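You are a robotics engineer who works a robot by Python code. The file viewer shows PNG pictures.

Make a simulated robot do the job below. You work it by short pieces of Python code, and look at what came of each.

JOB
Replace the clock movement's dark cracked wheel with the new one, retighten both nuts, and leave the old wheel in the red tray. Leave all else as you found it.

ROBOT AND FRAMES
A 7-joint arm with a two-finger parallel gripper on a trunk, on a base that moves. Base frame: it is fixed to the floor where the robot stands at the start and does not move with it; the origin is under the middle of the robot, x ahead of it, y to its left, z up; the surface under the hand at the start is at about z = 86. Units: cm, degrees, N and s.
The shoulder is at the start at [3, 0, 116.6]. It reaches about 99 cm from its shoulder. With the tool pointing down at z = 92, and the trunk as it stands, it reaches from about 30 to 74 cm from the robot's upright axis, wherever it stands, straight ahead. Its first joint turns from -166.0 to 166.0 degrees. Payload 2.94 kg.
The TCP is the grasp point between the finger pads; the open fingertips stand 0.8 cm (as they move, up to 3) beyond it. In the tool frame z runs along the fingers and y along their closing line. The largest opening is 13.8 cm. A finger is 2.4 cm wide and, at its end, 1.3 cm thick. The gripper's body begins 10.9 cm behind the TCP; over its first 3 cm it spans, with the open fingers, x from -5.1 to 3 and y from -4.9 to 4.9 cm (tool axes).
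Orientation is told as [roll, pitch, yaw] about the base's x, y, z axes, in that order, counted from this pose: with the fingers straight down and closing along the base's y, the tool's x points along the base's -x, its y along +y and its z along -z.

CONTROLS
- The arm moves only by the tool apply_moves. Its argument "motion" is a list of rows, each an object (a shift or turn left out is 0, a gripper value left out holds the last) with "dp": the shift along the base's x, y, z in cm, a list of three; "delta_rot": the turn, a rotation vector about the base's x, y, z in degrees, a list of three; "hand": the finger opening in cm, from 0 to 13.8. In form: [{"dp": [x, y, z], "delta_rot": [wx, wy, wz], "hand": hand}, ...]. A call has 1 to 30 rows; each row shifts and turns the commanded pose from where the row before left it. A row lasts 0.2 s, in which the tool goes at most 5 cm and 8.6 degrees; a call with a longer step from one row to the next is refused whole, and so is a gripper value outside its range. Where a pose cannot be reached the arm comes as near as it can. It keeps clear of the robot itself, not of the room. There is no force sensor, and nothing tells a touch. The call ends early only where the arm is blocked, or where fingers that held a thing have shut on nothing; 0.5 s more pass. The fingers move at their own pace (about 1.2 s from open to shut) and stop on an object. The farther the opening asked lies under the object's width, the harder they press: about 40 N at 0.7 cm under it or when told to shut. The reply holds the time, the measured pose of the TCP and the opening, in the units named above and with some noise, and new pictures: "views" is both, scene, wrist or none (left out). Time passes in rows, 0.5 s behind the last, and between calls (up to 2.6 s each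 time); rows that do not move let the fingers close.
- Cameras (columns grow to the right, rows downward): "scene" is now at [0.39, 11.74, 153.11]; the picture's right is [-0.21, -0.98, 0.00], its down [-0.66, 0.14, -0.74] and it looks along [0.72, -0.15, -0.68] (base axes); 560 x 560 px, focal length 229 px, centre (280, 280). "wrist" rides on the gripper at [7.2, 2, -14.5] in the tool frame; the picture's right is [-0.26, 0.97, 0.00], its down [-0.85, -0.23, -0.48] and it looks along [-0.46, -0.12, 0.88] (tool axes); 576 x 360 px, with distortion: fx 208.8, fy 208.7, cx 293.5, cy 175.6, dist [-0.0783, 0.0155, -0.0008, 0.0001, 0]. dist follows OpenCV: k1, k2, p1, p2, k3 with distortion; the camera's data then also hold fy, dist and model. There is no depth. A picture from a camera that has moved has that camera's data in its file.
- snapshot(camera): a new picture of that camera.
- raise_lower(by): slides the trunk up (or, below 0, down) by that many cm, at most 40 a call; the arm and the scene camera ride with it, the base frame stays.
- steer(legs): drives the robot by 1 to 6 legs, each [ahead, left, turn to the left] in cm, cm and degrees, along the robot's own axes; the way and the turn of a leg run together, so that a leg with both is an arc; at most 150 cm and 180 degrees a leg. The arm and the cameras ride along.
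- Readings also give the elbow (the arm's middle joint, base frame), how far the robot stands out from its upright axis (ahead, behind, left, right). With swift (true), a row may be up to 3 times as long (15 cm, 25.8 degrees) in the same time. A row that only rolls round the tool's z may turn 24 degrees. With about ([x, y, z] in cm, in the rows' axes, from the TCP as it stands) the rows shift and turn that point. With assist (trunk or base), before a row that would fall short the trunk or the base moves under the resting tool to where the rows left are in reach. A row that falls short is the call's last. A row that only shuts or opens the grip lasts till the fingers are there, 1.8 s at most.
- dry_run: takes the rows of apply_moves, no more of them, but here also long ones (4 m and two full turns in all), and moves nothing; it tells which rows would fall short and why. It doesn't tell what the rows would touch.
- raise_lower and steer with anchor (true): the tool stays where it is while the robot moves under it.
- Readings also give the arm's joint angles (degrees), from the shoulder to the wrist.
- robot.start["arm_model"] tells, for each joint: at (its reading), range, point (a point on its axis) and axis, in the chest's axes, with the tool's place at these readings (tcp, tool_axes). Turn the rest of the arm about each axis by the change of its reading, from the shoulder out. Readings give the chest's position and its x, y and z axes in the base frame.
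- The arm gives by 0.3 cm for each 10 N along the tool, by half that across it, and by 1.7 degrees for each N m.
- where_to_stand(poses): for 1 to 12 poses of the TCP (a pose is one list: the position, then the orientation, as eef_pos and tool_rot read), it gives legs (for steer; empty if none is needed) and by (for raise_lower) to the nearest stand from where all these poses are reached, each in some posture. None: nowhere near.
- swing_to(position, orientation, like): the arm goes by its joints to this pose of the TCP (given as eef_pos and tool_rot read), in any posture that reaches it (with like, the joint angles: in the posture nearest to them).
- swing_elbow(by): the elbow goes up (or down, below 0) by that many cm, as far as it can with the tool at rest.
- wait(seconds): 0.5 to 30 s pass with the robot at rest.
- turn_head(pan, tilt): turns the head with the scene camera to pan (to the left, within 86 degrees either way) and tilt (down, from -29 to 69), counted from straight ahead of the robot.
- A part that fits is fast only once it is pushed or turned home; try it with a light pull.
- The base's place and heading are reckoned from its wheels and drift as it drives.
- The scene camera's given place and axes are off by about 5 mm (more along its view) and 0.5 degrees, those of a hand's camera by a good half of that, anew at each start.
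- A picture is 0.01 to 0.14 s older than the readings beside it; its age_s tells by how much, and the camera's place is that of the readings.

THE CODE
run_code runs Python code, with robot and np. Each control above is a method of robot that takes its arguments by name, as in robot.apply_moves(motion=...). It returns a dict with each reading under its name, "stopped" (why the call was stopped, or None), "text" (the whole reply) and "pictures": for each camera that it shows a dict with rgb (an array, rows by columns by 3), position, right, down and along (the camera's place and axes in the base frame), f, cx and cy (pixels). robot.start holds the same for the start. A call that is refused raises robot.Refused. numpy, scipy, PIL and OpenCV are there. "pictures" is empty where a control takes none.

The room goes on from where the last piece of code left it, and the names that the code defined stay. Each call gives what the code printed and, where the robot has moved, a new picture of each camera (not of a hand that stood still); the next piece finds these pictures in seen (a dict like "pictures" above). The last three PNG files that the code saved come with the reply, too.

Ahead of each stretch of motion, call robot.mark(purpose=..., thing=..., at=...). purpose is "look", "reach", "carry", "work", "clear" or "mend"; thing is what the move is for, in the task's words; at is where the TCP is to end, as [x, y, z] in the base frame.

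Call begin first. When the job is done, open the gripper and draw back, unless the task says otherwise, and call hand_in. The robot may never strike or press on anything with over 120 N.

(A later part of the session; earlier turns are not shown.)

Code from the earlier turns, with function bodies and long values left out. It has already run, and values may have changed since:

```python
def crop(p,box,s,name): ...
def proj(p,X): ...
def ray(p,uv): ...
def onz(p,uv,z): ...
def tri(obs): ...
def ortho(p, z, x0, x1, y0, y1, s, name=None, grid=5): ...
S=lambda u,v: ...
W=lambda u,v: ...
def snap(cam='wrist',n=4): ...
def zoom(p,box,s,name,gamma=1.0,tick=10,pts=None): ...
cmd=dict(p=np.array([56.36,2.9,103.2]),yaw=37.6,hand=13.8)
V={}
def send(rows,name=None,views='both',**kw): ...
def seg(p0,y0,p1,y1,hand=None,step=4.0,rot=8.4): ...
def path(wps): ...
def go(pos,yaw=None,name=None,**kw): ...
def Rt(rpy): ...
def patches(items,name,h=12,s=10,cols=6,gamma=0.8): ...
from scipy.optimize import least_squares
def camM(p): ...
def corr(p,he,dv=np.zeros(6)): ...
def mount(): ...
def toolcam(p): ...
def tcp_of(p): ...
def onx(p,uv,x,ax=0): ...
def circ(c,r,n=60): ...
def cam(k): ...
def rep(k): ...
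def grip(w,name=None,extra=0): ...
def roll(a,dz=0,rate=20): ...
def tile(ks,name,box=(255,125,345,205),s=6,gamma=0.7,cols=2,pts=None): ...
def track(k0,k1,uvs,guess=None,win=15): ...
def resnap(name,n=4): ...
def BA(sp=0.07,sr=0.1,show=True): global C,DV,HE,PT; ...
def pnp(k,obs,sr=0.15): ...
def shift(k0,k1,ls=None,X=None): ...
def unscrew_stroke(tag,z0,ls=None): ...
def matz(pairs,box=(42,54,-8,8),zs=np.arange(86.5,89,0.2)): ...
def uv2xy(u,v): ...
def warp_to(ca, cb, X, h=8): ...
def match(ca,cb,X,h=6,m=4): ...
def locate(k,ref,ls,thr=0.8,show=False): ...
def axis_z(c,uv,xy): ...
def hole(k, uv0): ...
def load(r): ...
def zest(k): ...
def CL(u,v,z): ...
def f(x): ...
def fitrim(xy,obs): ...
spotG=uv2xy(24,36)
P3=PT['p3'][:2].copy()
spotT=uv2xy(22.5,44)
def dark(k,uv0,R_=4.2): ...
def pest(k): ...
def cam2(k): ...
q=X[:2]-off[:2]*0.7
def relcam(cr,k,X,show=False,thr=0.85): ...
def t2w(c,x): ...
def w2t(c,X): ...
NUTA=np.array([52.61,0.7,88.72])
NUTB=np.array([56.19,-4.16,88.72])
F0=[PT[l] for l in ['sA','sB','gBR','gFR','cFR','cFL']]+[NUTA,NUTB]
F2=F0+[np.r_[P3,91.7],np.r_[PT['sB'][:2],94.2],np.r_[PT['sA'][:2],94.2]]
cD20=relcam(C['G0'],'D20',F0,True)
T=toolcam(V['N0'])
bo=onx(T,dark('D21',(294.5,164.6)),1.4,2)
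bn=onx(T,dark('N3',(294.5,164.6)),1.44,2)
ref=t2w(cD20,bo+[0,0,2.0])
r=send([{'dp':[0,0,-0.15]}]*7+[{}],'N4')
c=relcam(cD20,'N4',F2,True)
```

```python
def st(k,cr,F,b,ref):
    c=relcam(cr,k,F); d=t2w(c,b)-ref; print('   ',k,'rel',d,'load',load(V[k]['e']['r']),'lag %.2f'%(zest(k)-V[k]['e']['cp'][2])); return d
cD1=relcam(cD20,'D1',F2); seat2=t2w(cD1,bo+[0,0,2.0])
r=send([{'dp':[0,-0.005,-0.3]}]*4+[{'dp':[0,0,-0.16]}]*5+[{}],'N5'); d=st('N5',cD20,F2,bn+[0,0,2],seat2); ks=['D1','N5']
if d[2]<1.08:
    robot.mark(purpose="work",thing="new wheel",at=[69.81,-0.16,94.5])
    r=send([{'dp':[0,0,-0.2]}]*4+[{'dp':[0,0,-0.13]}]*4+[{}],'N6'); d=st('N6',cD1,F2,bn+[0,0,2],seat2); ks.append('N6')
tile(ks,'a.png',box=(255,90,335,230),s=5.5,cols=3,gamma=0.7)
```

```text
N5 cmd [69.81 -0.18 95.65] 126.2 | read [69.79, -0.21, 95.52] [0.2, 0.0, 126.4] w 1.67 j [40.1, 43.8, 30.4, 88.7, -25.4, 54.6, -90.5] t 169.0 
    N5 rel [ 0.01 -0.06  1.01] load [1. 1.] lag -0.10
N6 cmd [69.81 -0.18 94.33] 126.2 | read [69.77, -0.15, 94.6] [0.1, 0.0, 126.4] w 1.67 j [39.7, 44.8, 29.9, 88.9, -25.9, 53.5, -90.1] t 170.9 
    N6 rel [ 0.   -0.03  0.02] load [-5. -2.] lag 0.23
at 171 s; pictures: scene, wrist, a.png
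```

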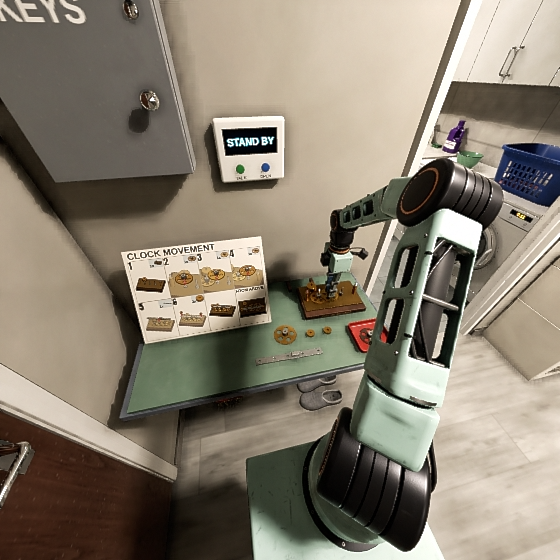

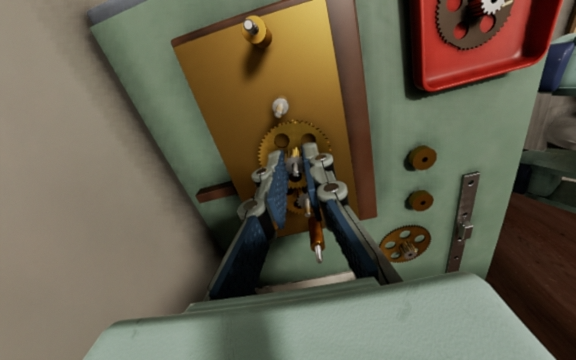

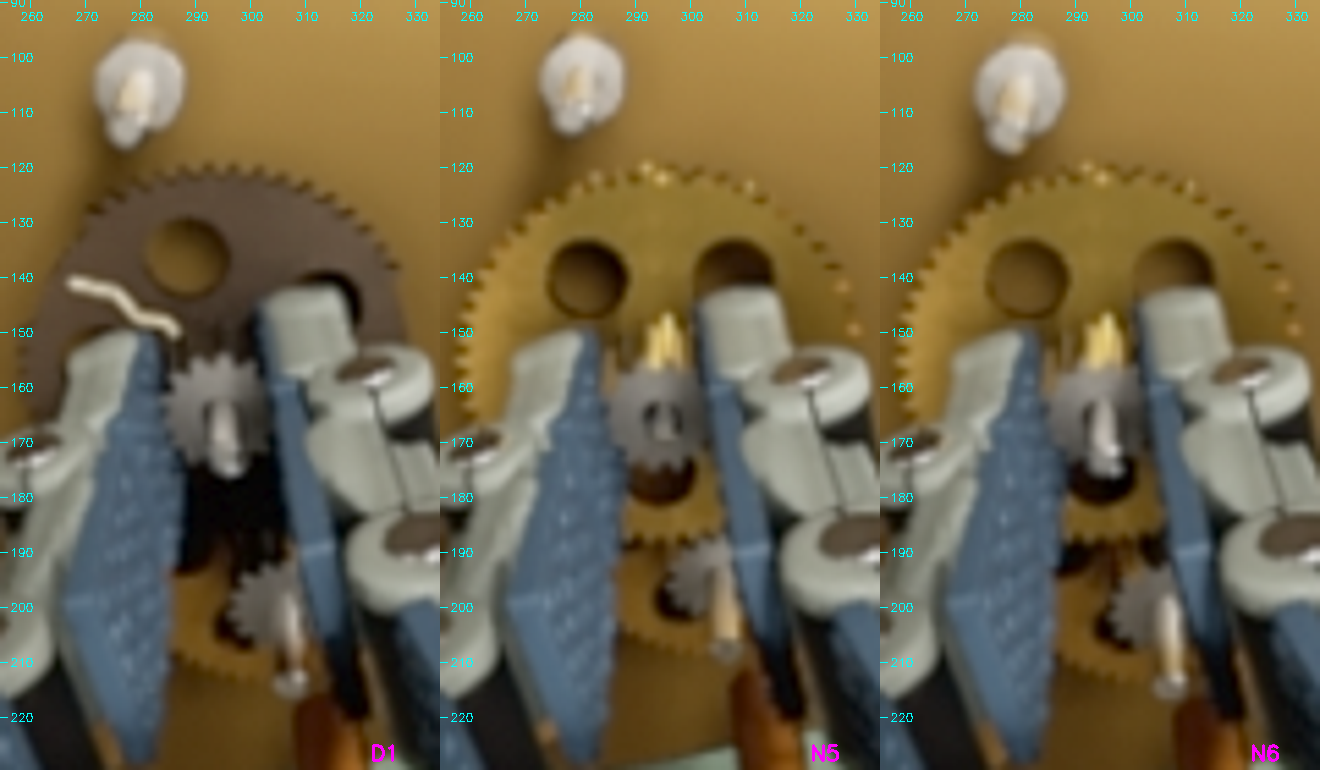

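```python
r=send([{'dp':[0,0,-0.17]}]*2+[{}],'N7'); d=st('N7',cD1,F2,bn+[0,0,2],seat2)
robot.mark(purpose="clear",thing="new wheel",at=[69.81,-0.16,99.0])
r=send([{'dp':[0,0,0.55]},{'hand':3.4}],'N8'); d=st('N8',cD1,F2,bn+[0,0,2],seat2)
tile(['D0','N7','N8'],'a.png',box=(255,100,335,225),s=5.5,cols=3,gamma=0.7)
```

```text
N7 cmd [69.81 -0.18 93.99] 126.2 | read [69.76, -0.15, 94.6] [0.1, 0.0, 126.4] w 1.67 j [39.7, 44.9, 29.8, 88.8, -25.9, 53.5, -90.1] t 171.6 
    N7 rel [ 0.   -0.03  0.01] load [-13.  -5.] lag 0.57
N8 cmd [69.81 -0.18 94.54] 126.2 | read [69.8, -0.2, 94.38] [0.1, 0.0, 126.4] w 3.34 j [39.7, 44.7, 29.8, 89.1, -25.9, 53.3, -90.1] t 172.3 
    N8 rel [-0.   -0.04 -0.11] load [-1.  0.] lag -0.13
at 172 s; pictures: scene, wrist, a.png
```

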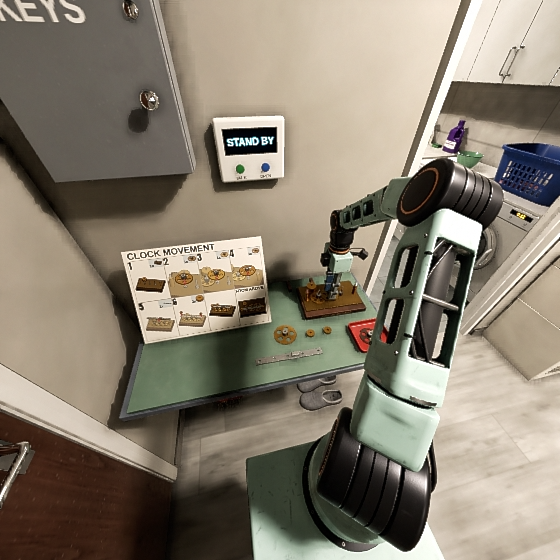

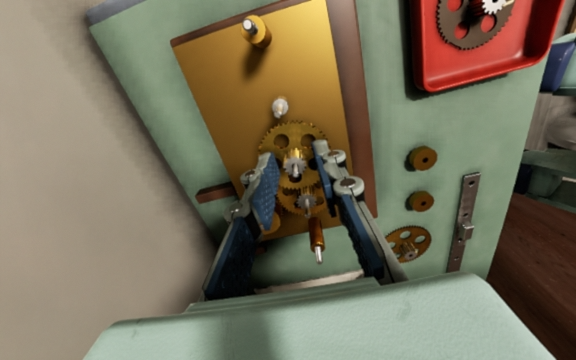

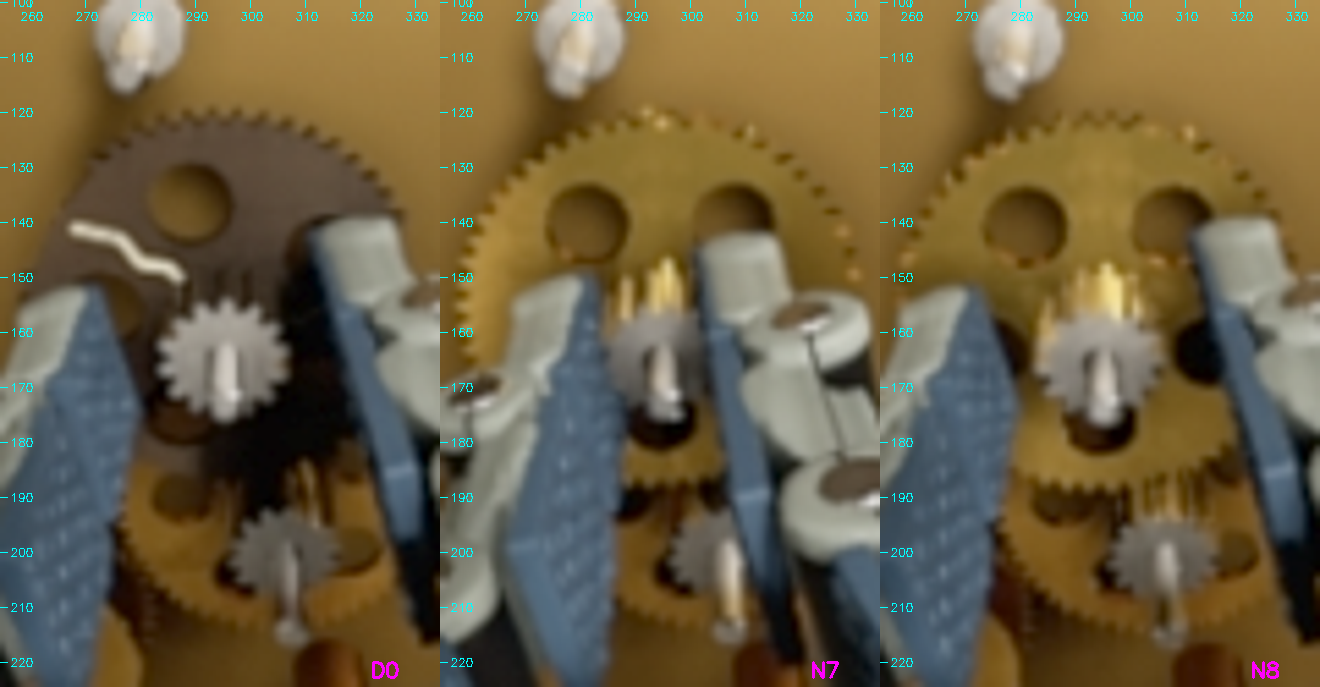

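```python
rows=path([([69.81,-0.18,98.0],None,dict(step=1.3))]); n0=len(rows)
robot.mark(purpose="reach",thing="third wheel",at=[*map(float,spotT),90.8])
r=send(path([([69.81,-0.18,98.0],None,dict(step=1.3)),([*uv2xy(40,54),100],None),([*uv2xy(30,47),99],None),([*uv2xy(23.3,44.2),94.5],None,dict(step=3)),([*spotT,92.4],None,dict(step=1.2)),([*spotT,91.02],None,dict(step=0.35))])+[{}],'U0'); print(load(r),zest('U0'))
uv=dark('U0',(294.5,164.6)); print(uv,onx(T,uv,zest('U0')-89.38,2))
tile(['T5','U0'],'a.png',box=(245,105,345,205),s=5.5,cols=2,gamma=0.7)
```

```text
U0 cmd [48.7   8.4  91.02] 126.2 | read [48.66, 8.46, 90.88] [0.1, -0.1, 126.4] w 3.34 j [24.1, 32.2, 30.5, 121.6, -29.2, 33.6, -61.3] t 176.0 
[1. 0.] 90.84617646037356
[293.14 163.86] [ 0.09 -0.1   1.47]
at 176 s; pictures: scene, wrist, a.png
```

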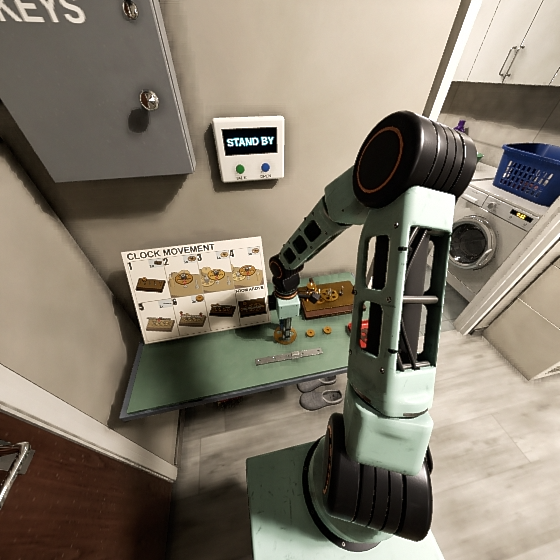

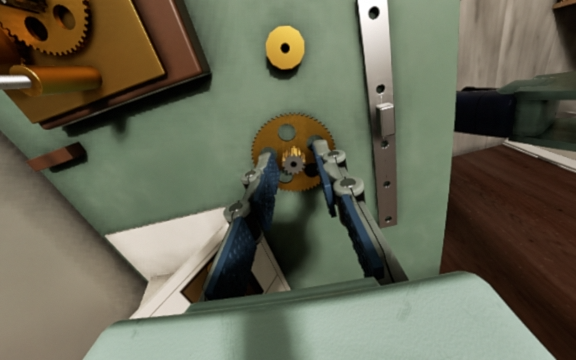

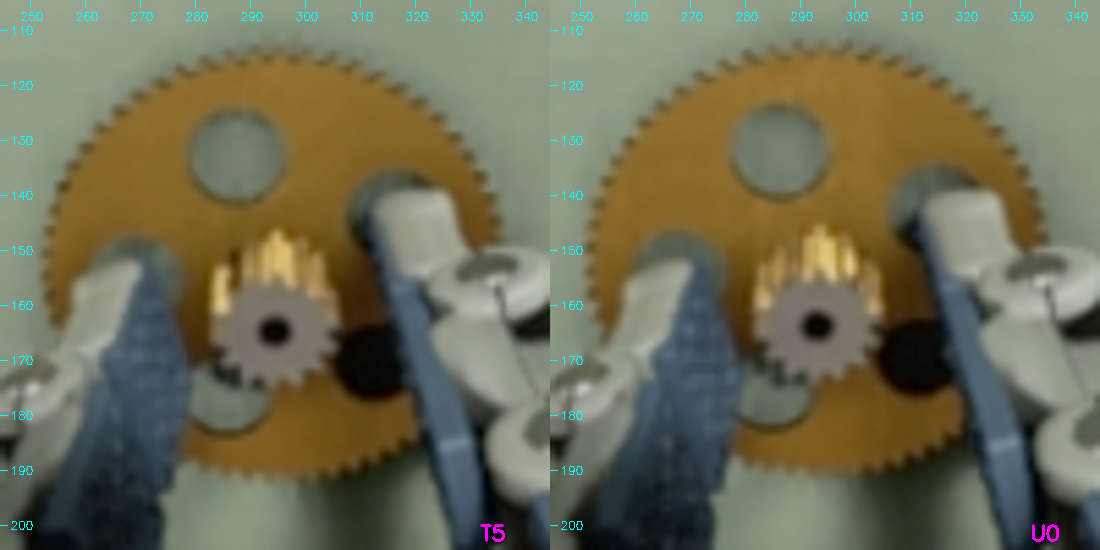

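```python
r=send([{'dp':[0.12,-0.01,-0.04]},{'hand':1.15}],'U1'); print(load(r),zest('U1'),dark('U1',(294.5,164.6)))
if 1.6<r['width']<2.1:
    robot.mark(purpose="carry",thing="third wheel",at=[*map(float,P3),95.2])
    q=np.array([72.63,-3.98])
    r=send(path([(cmd['p']+[0,0,1.5],None,dict(step=0.8)),([*uv2xy(26,44.2),95.5],None,dict(step=2.5)),([*uv2xy(41,48.5),100.3],None,dict(step=4.2)),([*uv2xy(46,54.2),100.3],None,dict(step=3.8)),([*q,99.6],None,dict(step=1)),([*q,98.7],None,dict(step=0.3))])+[{}],'U2'); print(load(r),dark('U2',(294.5,164.6)))
    F3=F0+[np.r_[PT['sB'][:2],94.2],np.r_[PT['sA'][:2],94.2],PT['bar']]
    cT20=relcam(C['G0'],'T20',F0,True); cT1=relcam(cT20,'T1',F3,True)
    bo3=onx(T,dark('T21',(294.5,164.6)),1.4,2)+[0,0,2]; bn3=onx(T,dark('U2',(294.5,164.6)),1.42,2)+[0,0,2]; print(bo3,bn3)
    seat3=t2w(cT1,bo3); print(seat3,t2w(cT20,bo3))
    st('T21',cT20,F3,bo3,seat3); st('U2',cT20,F3,bn3,seat3)
    tile(['T21','U2'],'a.png',box=(240,80,350,265),s=5.5,cols=2,gamma=0.7)
```

```text
U1 cmd [48.82  8.39 90.98] 126.2 | read [48.9, 8.46, 90.85] [0.0, -0.1, 126.4] w 1.76 j [24.2, 32.2, 30.5, 121.5, -29.2, 33.5, -61.5] t 177.3 
[0. 0.] 90.85961357333383 [294.57 163.74]
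U2 cmd [72.63 -3.98 98.7 ] 126.2 | read [72.48, -3.91, 98.45] [0.1, 0.0, 126.3] w 1.76 j [44.8, 43.7, 32.2, 83.6, -25.2, 60.1, -95.8] t 180.7 
[2. 0.] [294.93 163.95]
T20 7 res [-0.  -0.6 -0.1  0.   0.   0.3  0.  -0.1  0.2  0.8 -0.   0.  -0.  -0.1] dv [ 0.02  0.03  0.05 -0.07 -0.09  0.06]
T1 10 res [ 0.2  0.6 -0.1  0.1  0.1 -0.2  0.   0.  -0.1  0.  -0.5  0.6 -0.  -0.2
  0.  -0.3  0.1 -0.  -0.  -0.1] dv [-0.06 -0.01  0.04  0.04 -0.21  0.06]
[-0.01  0.05  3.4 ] [0.06 0.05 3.42]
[72.53 -3.98 91.86] [72.58 -3.95 92.42]
    T21 rel [0.07 0.04 3.37] load [1. 0.] lag 0.07
    U2 rel [ 0.01 -0.02  3.25] load [2. 0.] lag -0.23
at 181 s; pictures: scene, wrist, a.png
```

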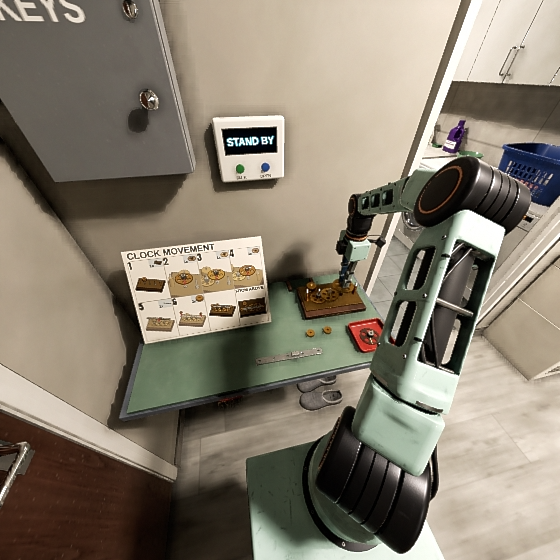

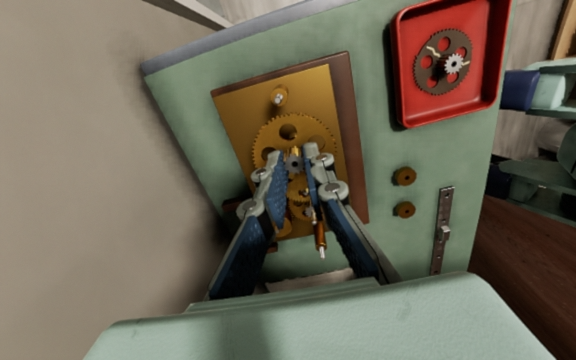

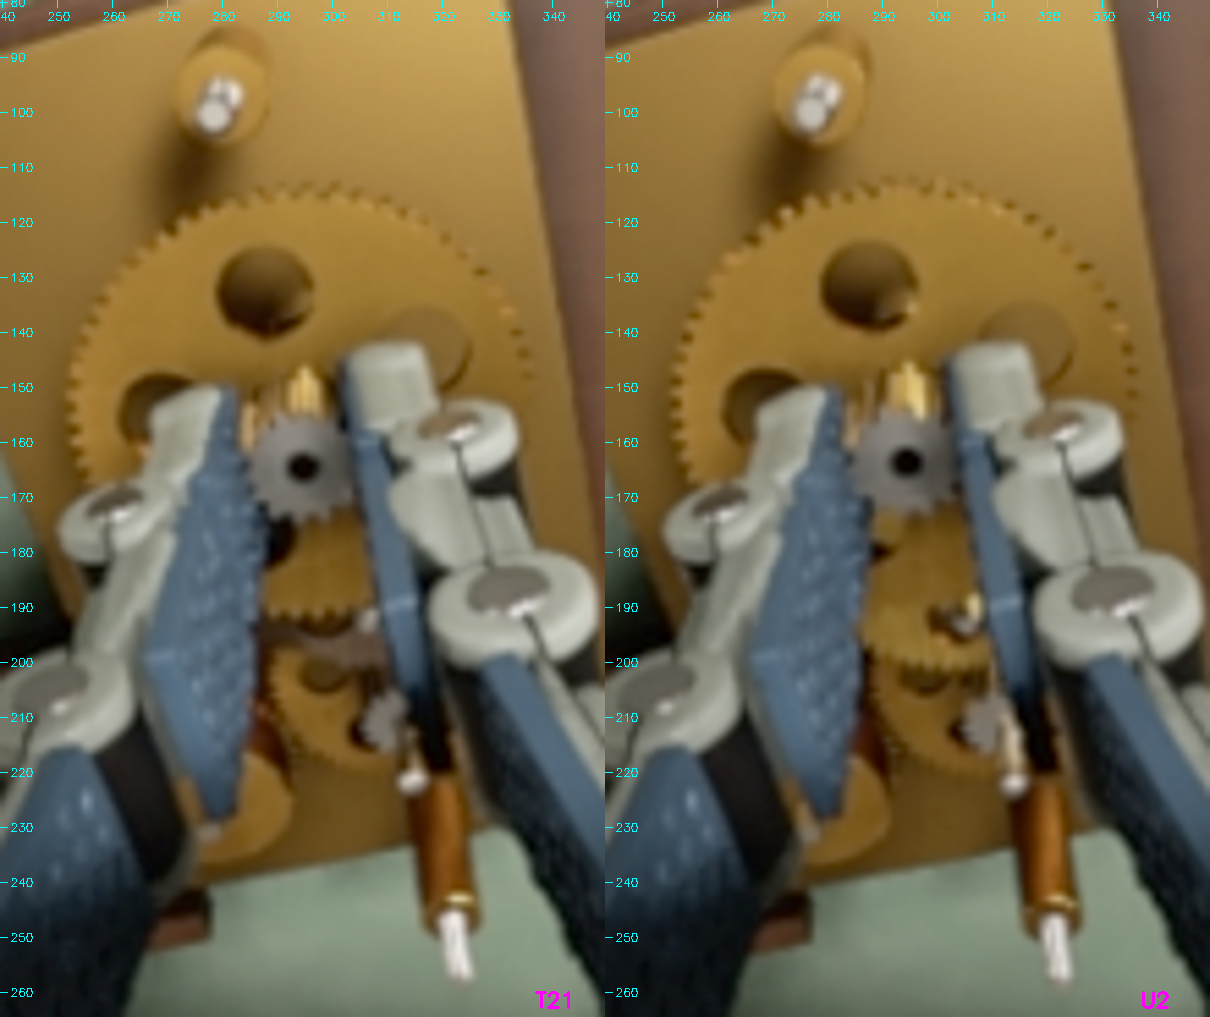

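```python
r=send([{'dp':[0.035,0.025,-0.15]}]+[{'dp':[0,0,-0.15]}]*6+[{}],'U3'); d=st('U3',cT20,F3,bn3,seat3); ks=['T1','U3']
if d[2]<2.35:
    r=send([{'dp':[0,0,-0.2]}]*7+[{}],'U4'); d=st('U4',cT20,F3,bn3,seat3); ks=['T1','U4']
    if d[2]<0.97:
        robot.mark(purpose="work",thing="third wheel",at=[*map(float,P3),95.2])
        r=send([{'dp':[0,0,-0.2]}]*4+[{'dp':[0,0,-0.15]}]*4+[{}],'U5'); d=st('U5',cT1,F3,bn3,seat3); ks.append('U5')
tile(ks,'a.png',box=(250,90,340,250),s=4.8,cols=3,gamma=0.7)
```

```text
U3 cmd [72.66 -3.95 97.65] 126.2 | read [72.57, -3.89, 97.47] [0.1, -0.2, 126.3] w 1.76 j [44.6, 44.7, 31.8, 83.8, -25.5, 59.0, -95.7] t 182.4 
    U3 rel [ 0.04 -0.01  2.2 ] load [0. 2.] lag -0.14
U4 cmd [72.66 -3.95 96.25] 126.2 | read [72.75, -4.05, 96.08] [0.2, -0.1, 126.4] w 1.76 j [44.1, 45.9, 31.2, 84.1, -26.1, 57.6, -95.2] t 184.0 
    U4 rel [0.05 0.01 0.83] load [-3.  0.] lag -0.14
U5 cmd [72.66 -3.95 94.85] 126.2 | read [72.65, -3.94, 95.29] [-0.1, 0.2, 126.4] w 1.76 j [43.9, 46.6, 30.8, 84.5, -26.5, 56.3, -94.9] t 185.9 
    U5 rel [ 0.07  0.01 -0.03] load [-11.  -3.] lag 0.40
at 186 s; pictures: scene, wrist, a.png
```

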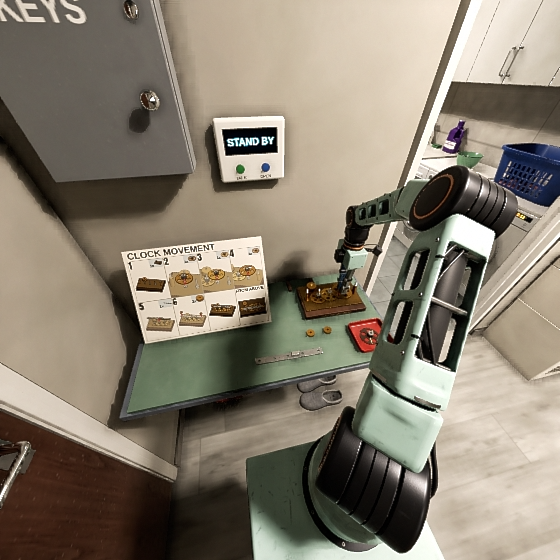

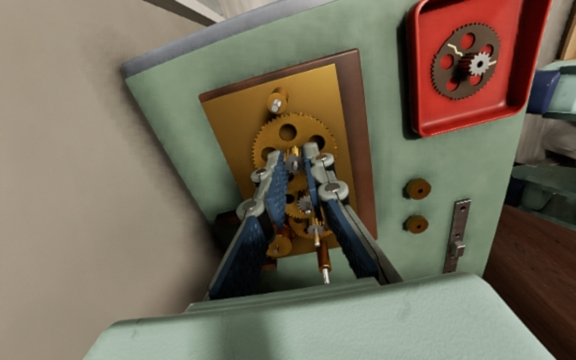

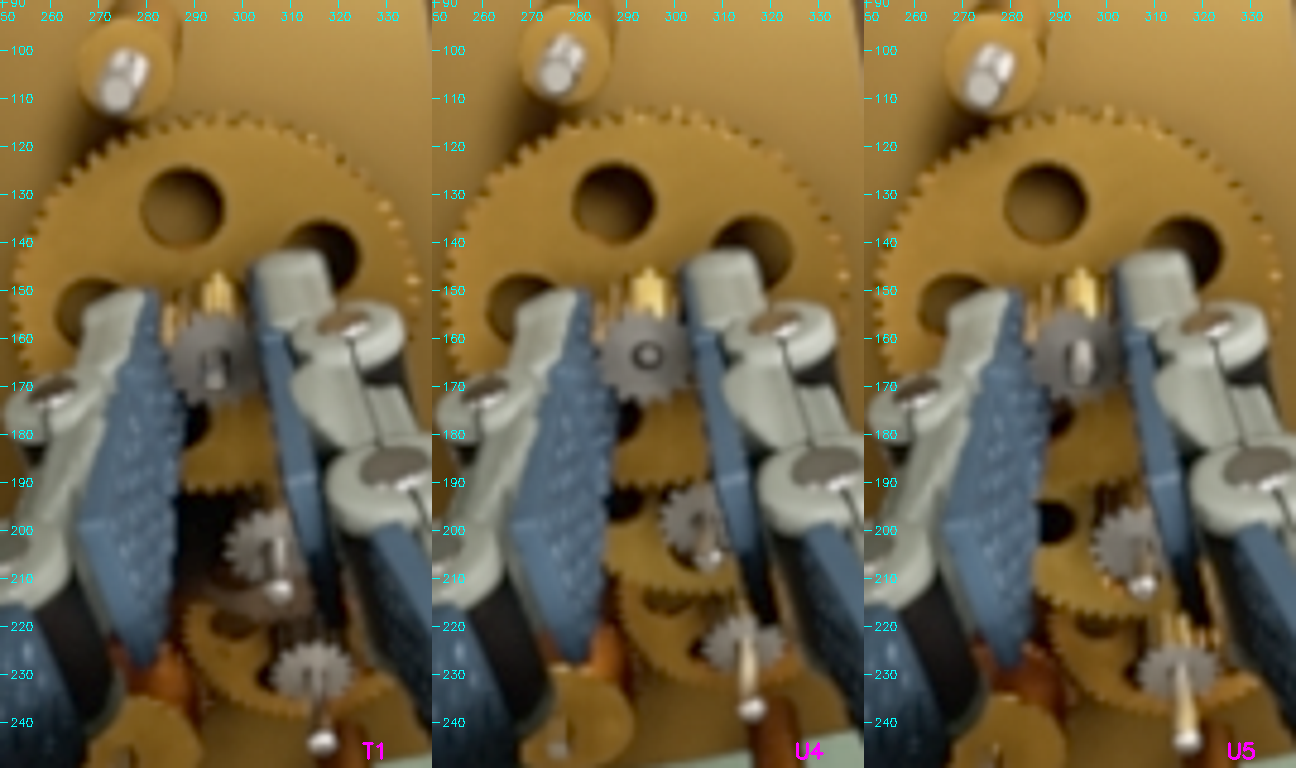

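```python
robot.mark(purpose="clear",thing="third wheel",at=[*map(float,P3),98.3])
r=send([{'dp':[0,0,0.42]},{'hand':3.3}],'U6'); st('U6',cT1,F3,bn3,seat3)
robot.mark(purpose="reach",thing="bridge",at=[*map(float,spotG),90.95])
r=send(path([(np.r_[cmd['p'][:2],98.3],None,dict(step=1.1)),([*uv2xy(44.5,53),100],None),([*uv2xy(32,43),98],None),([*uv2xy(24.7,36.6),94.2],None,dict(step=3.6)),([*spotG,92.4],None,dict(step=1.2)),([*spotG,91.05],None,dict(step=0.35))])+[{}],'H0'); print(load(r),zest('H0'))
BH=[(269.5,69),(287.5,132.5),(318.7,242.5)]
print(track('G5','H0',BH,win=13)-BH)
tile(['T0','U6'],'a.png',box=(240,90,350,250),s=5,cols=2,gamma=0.7)
tile(['G7','H0'],'b.png',box=(235,30,345,270),s=4,cols=2,gamma=0.8)
```

```text
U6 cmd [72.66 -3.95 95.27] 126.2 | read [72.66, -3.96, 95.0] [-0.1, 0.2, 126.4] w 3.28 j [43.9, 46.5, 30.7, 84.7, -26.5, 56.1, -94.8] t 186.6 
    U6 rel [ 0.09  0.   -0.23] load [-1.  0.] lag -0.27
H0 cmd [43.2   2.4  91.05] 126.2 | read [43.15, 2.56, 90.82] [-0.1, 0.2, 126.5] w 3.28 j [28.1, 23.6, 30.7, 136.9, -28.5, 25.3, -62.1] t 190.5 
[1. 1.] 90.86071814336847
[[-0.81 -1.93]
 [-0.73 -1.15]
 [-0.34 -0.15]]
at 191 s; pictures: scene, wrist, a.png, b.png
```

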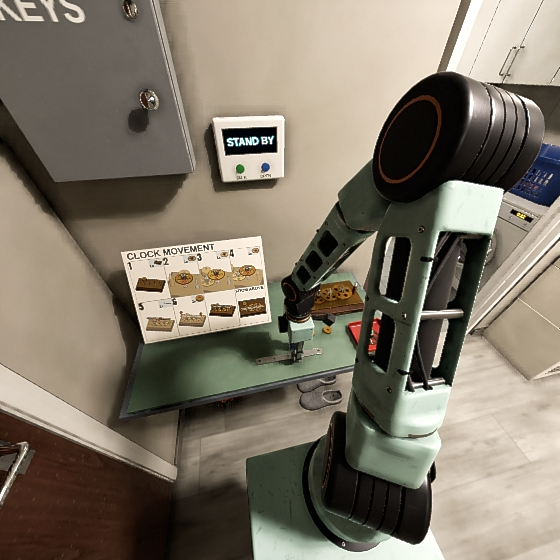

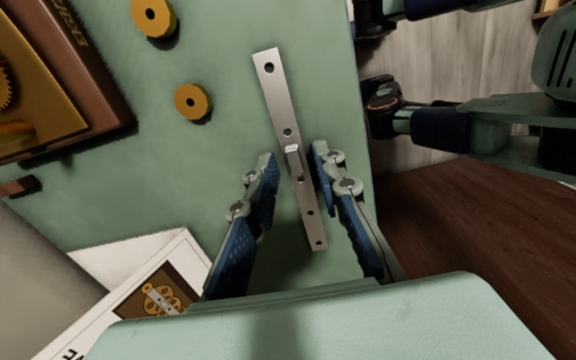

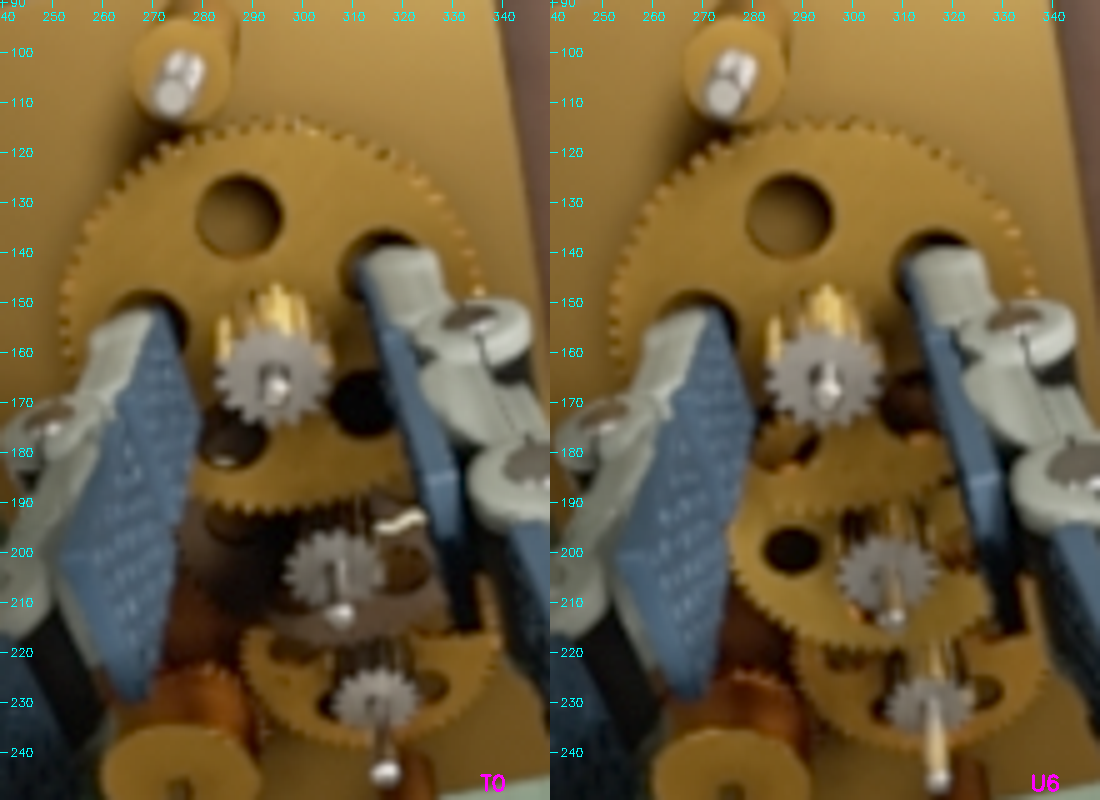

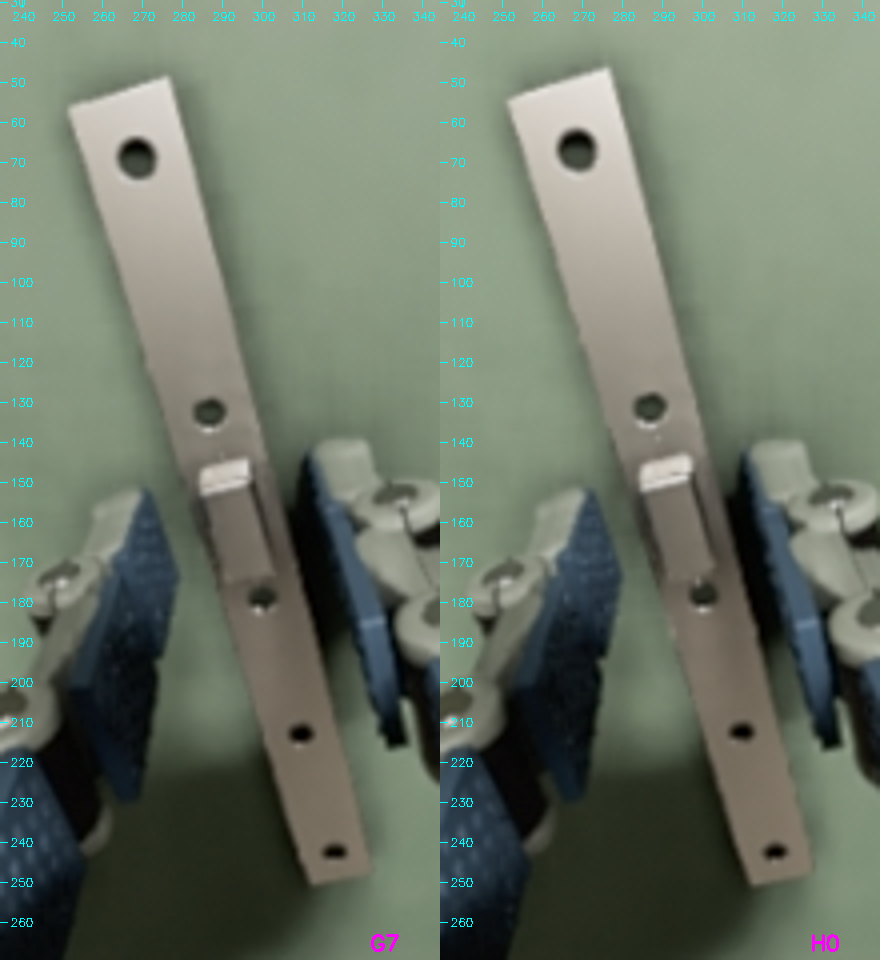

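```python
r=send([{'dp':[0.1,-0.11,0.08]},{},{'hand':0.3}],'H1'); print(load(r),zest('H1'),track('G5','H1',BH,win=13)-BH)
if 1.0<r['width']<1.4:
    robot.mark(purpose="carry",thing="bridge",at=[71.22,-2.06,97.7])
    q=np.array([71.24,-2.06])
    r=send(path([(cmd['p']+[0,0,1.6],None,dict(step=0.8)),([*uv2xy(27,38),95.5],None,dict(step=2.5)),([*uv2xy(41,48),100.8],None,dict(step=3.8)),([*uv2xy(44,54.3),101.3],None,dict(step=2.5)),([*q,101],None,dict(step=0.8)),([*q,100.2],None,dict(step=0.27))])+[{}],'H2'); print(load(r),zest('H2'))
    FG=[PT[l] for l in ['gBR','gFR','cFR','cFL']]+[NUTA,NUTB,onz(C['G0'],(216,192),88.7),onz(C['G0'],(404,105),89.5),onz(C['G0'],(127,53),87.4)]
    cG1=relcam(C['G0'],'G1',FG,True)
    hz=w2t(cG1,PT['p3'])[2]; HT=[onx(T,b,hz,2) for b in BH]; print(HT)
    seatG=[t2w(cG1,h) for h in HT]; print(seatG)
    for k in ['G20','G21','G3','H2']:
        c=relcam(cG1,k,FG,True); print('    ',[t2w(c,h)-s for h,s in zip(HT,seatG)])
    print(track('G3','H2',[(253,57),(277,49),(313,250),(328,247),(291,149)],win=9)-[(253,57),(277,49),(313,250),(328,247),(291,149)])
    tile(['G3','H2'],'a.png',box=(235,30,345,270),s=5,cols=2,gamma=0.8)
```

```text
H1 cmd [43.3   2.29 91.13] 126.2 | read [43.33, 2.39, 91.09] [-0.1, 0.2, 126.4] w 1.2 j [28.5, 23.5, 30.9, 136.8, -28.3, 25.6, -62.6] t 191.9 
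[0. 0.] 90.98728026198349 [[0.11 0.5 ]
 [0.1  0.15]
 [0.09 0.08]]
H2 cmd [ 71.24  -2.06 100.2 ] 126.2 | read [71.19, -2.08, 99.94] [0.0, 0.2, 126.4] w 1.2 j [43.1, 41.4, 32.4, 85.1, -24.0, 60.6, -94.0] t 195.7 
[2. 1.] 99.98412482139845
G1 8 res [ 0.   0.1 -0.  -0.  -0.  -0.  -0.1 -0.  -0.   0.1 -0.   0.   0.1 -0.
  0.  -0. ] dv [-0.06  0.05  0.14 -0.04 -0.03  0.05]
[array([7.52, 0.01, 3.1 ]), array([ 2.36, -0.01,  3.1 ]), array([-11.29,  -0.03,   3.1 ])]
[array([75.72, -8.15, 94.62]), array([72.67, -3.98, 94.63]), array([64.58,  7.01, 94.65])]
G20 9 res [-0.  -0.  -0.   0.1 -0.   0.   0.2  0.  -0.  -0.1  0.1  0.  -0.   0.
 -0.   0.  -0.  -0.1] dv [-0.02 -0.03  0.03  0.01 -0.04  0.04]
     [array([ 0.01, -0.03,  0.54]), array([ 0.01, -0.03,  0.54]), array([ 0.01, -0.03,  0.53])]
G21 9 res [ 0.1 -0.  -0.   0.1 -0.  -0.   0.3  0.  -0.1  0.   0.  -0.  -0.1 -0.1
  0.  -0.  -0.1  0. ] dv [ 0.02 -0.05  0.01  0.02 -0.05 -0.13]
     [array([ 0.06, -0.02,  1.47]), array([ 0.06, -0.02,  1.47]), array([ 0.06, -0.02,  1.47])]
G3 9 res [ 0.   0.   0.   0.1  0.   0.   0.1  0.  -0.   0.   0.1  0.  -0.1 -0.1
 -0.1 -0.1 -0.1  0. ] dv [ 0.01 -0.06 -0.04  0.   -0.05  0.02]
     [array([-0.03, -0.01,  2.26]), array([-0.03, -0.01,  2.26]), array([-0.02, -0.01,  2.27])]
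H2 9 res [ 0.1  0.  -0.   0.1 -0.  -0.   0.1  0.   0.   0.   0.   0.1 -0.  -0.3
 -0.1 -0.3 -0.2  0. ] dv [ 0.04 -0.02 -0.02  0.01 -0.04  0.12]
     [array([-0.01,  0.03,  2.24]), array([-0.  ,  0.03,  2.23]), array([0.01, 0.04, 2.2 ])]
[[ 0.15  0.42]
 [ 0.25  0.34]
 [ 0.5  -0.08]
 [-0.27 -0.18]
 [-0.14  0.24]]
at 196 s; pictures: scene, wrist, a.png
```

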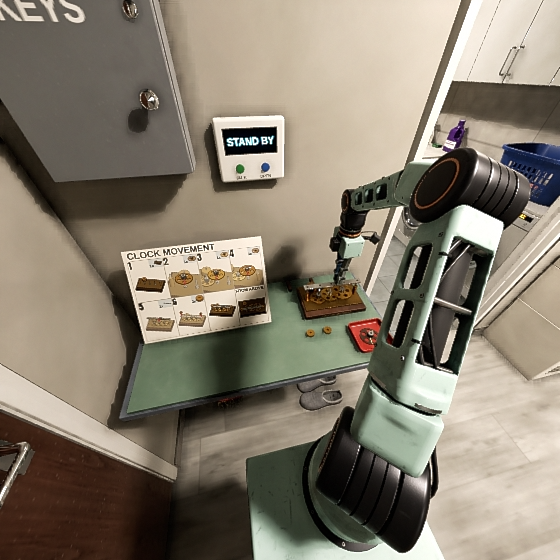

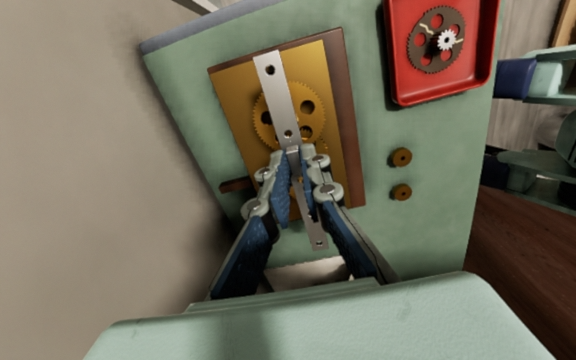

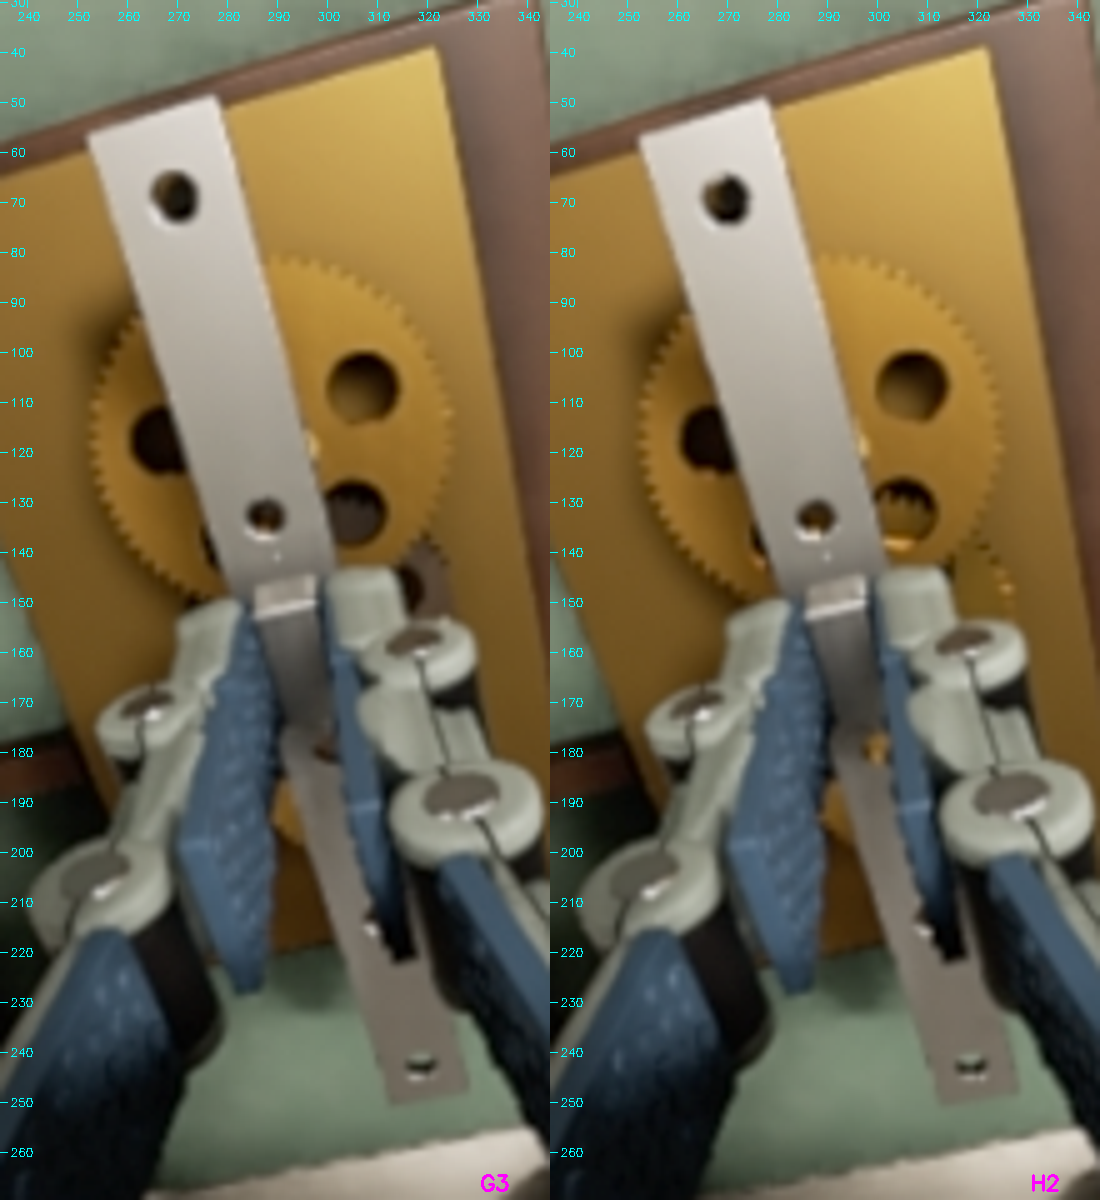

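```python
HT2=[h+[-0.03,0,0.02] for h in HT]
def stG(k):
    c=relcam(cG1,k,FG); d=[t2w(c,h)-s for h,s in zip(HT2,seatG)]; print('    ',d,load(V[k]['e']['r']),'lag %.2f'%(zest(k)-V[k]['e']['cp'][2])); return d[1]
r=send([{'dp':[0.02,-0.06,-0.15]}]+[{'dp':[0,0,-0.15]}]*5+[{}],'H3'); d=stG('H3'); ks=['G1','H3']
if d[2]<1.48:
    robot.mark(purpose="work",thing="bridge",at=[71.22,-2.06,97.7])
    r=send([{'dp':[float(-d[0]*.6),float(-d[1]*.6),-0.2]}]+[{'dp':[0,0,-0.2]}]*3+[{'dp':[0,0,-0.125]}]*7+[{}],'H4'); d=stG('H4'); ks.append('H4')
tile(ks,'a.png',box=(240,35,340,265),s=4.5,cols=3,gamma=0.8)
```

```text
H3 cmd [71.26 -2.12 99.3 ] 126.2 | read [71.28, -2.06, 99.02] [0.0, 0.2, 126.4] w 1.2 j [42.9, 42.1, 32.0, 85.4, -24.4, 59.6, -93.8] t 197.1 
     [array([ 0.04, -0.01,  1.38]), array([ 0.05, -0.  ,  1.37]), array([0.06, 0.  , 1.34])] [2. 1.] lag -0.30
H4 cmd [71.23 -2.12 97.62] 126.2 | read [71.22, -2.09, 97.81] [-0.1, 0.2, 126.4] w 1.2 j [42.6, 43.1, 31.5, 86.1, -24.9, 57.9, -93.4] t 199.6 
     [array([-0.03,  0.05,  0.05]), array([-0.03,  0.05,  0.03]), array([-0.04,  0.05, -0.01])] [-6.  0.] lag 0.13
at 200 s; pictures: scene, wrist, a.png
```

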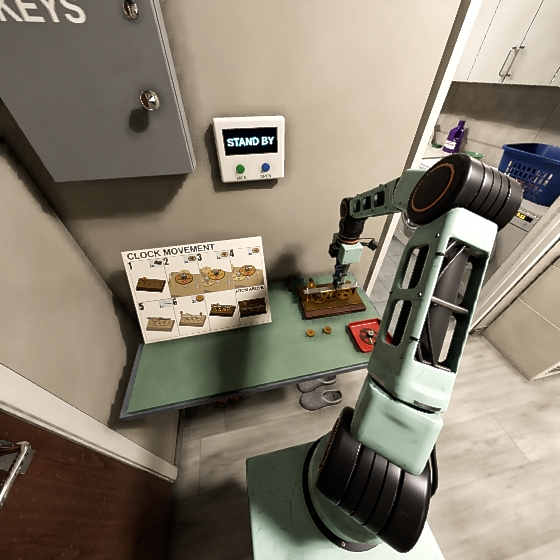

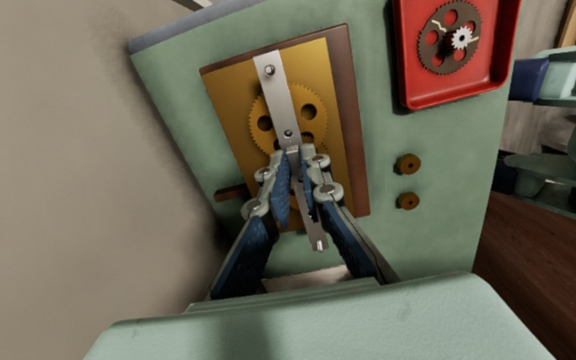

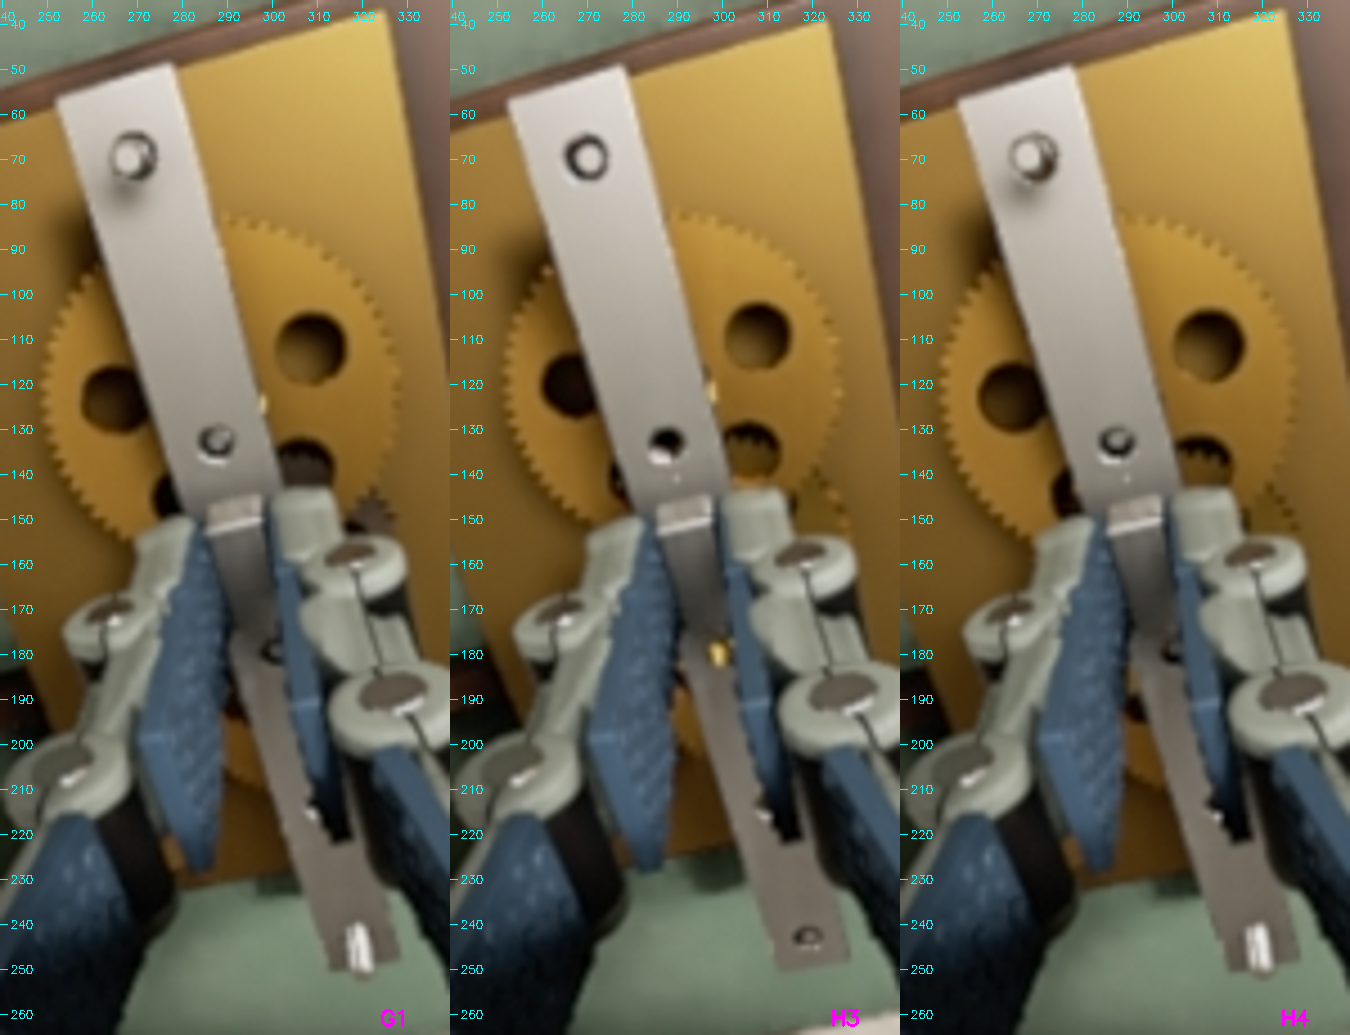

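```python
r=send([{'dp':[0.02,-0.03,-0.15]},{'dp':[0,0,-0.15]},{}],'H5'); d=stG('H5')
robot.mark(purpose="clear",thing="bridge",at=[71.22,-2.06,100])
r=send([{'dp':[0,0,0.6]},{'hand':3.9}],'H6'); d=stG('H6')
c=relcam(C['G0'],'H6',FG,True)
for X in [PT['p1'],PT['p2'],PT['p3'],onz(C['G0'],(252,56.5),94.63),onz(C['G0'],(277.5,48.5),94.63),onz(C['G0'],(312.5,250.5),94.63),onz(C['G0'],(328.5,248),94.63)]:
    uv,qq=match(C['G0'],c,X,h=5,m=3); print(uv-proj(c,X),round(qq,2))
tile(['G0','H6'],'a.png',box=(240,35,340,265),s=5,cols=2,gamma=0.8)
```

```text
H5 cmd [71.25 -2.15 97.32] 126.2 | read [71.22, -2.09, 97.81] [-0.2, 0.2, 126.5] w 1.2 j [42.6, 43.2, 31.5, 86.0, -24.9, 57.9, -93.4] t 200.3 
     [array([-0.03,  0.04,  0.05]), array([-0.03,  0.04,  0.04]), array([-0.03,  0.04, -0.  ])] [-12.  -2.] lag 0.43
H6 cmd [71.25 -2.15 97.92] 126.2 | read [71.19, -2.12, 97.72] [-0.2, 0.2, 126.4] w 3.92 j [42.7, 43.0, 31.5, 86.2, -24.9, 57.8, -93.5] t 201.2 
     [array([ 0.01, -0.05,  0.06]), array([ 0.01, -0.05,  0.04]), array([ 0.01, -0.05,  0.01])] [0. 0.] lag -0.17
H6 8 res [ 0.1  0.  -0.   0.  -0.   0.  -0.  -0.  -0.   0.1  0.   0.  -0.  -0.1
 -0.1 -0.1] dv [-0.04 -0.12  0.05  0.   -0.17 -0.05]
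[-0.12  0.62] 0.85
[0.38 0.38] 0.94
[0.  0.5] 0.92
[0.25 0.75] 0.98
[0.38 0.75] 0.98
[0.   0.38] 0.96
[0.62 0.5 ] 0.98
at 201 s; pictures: scene, wrist, a.png
```

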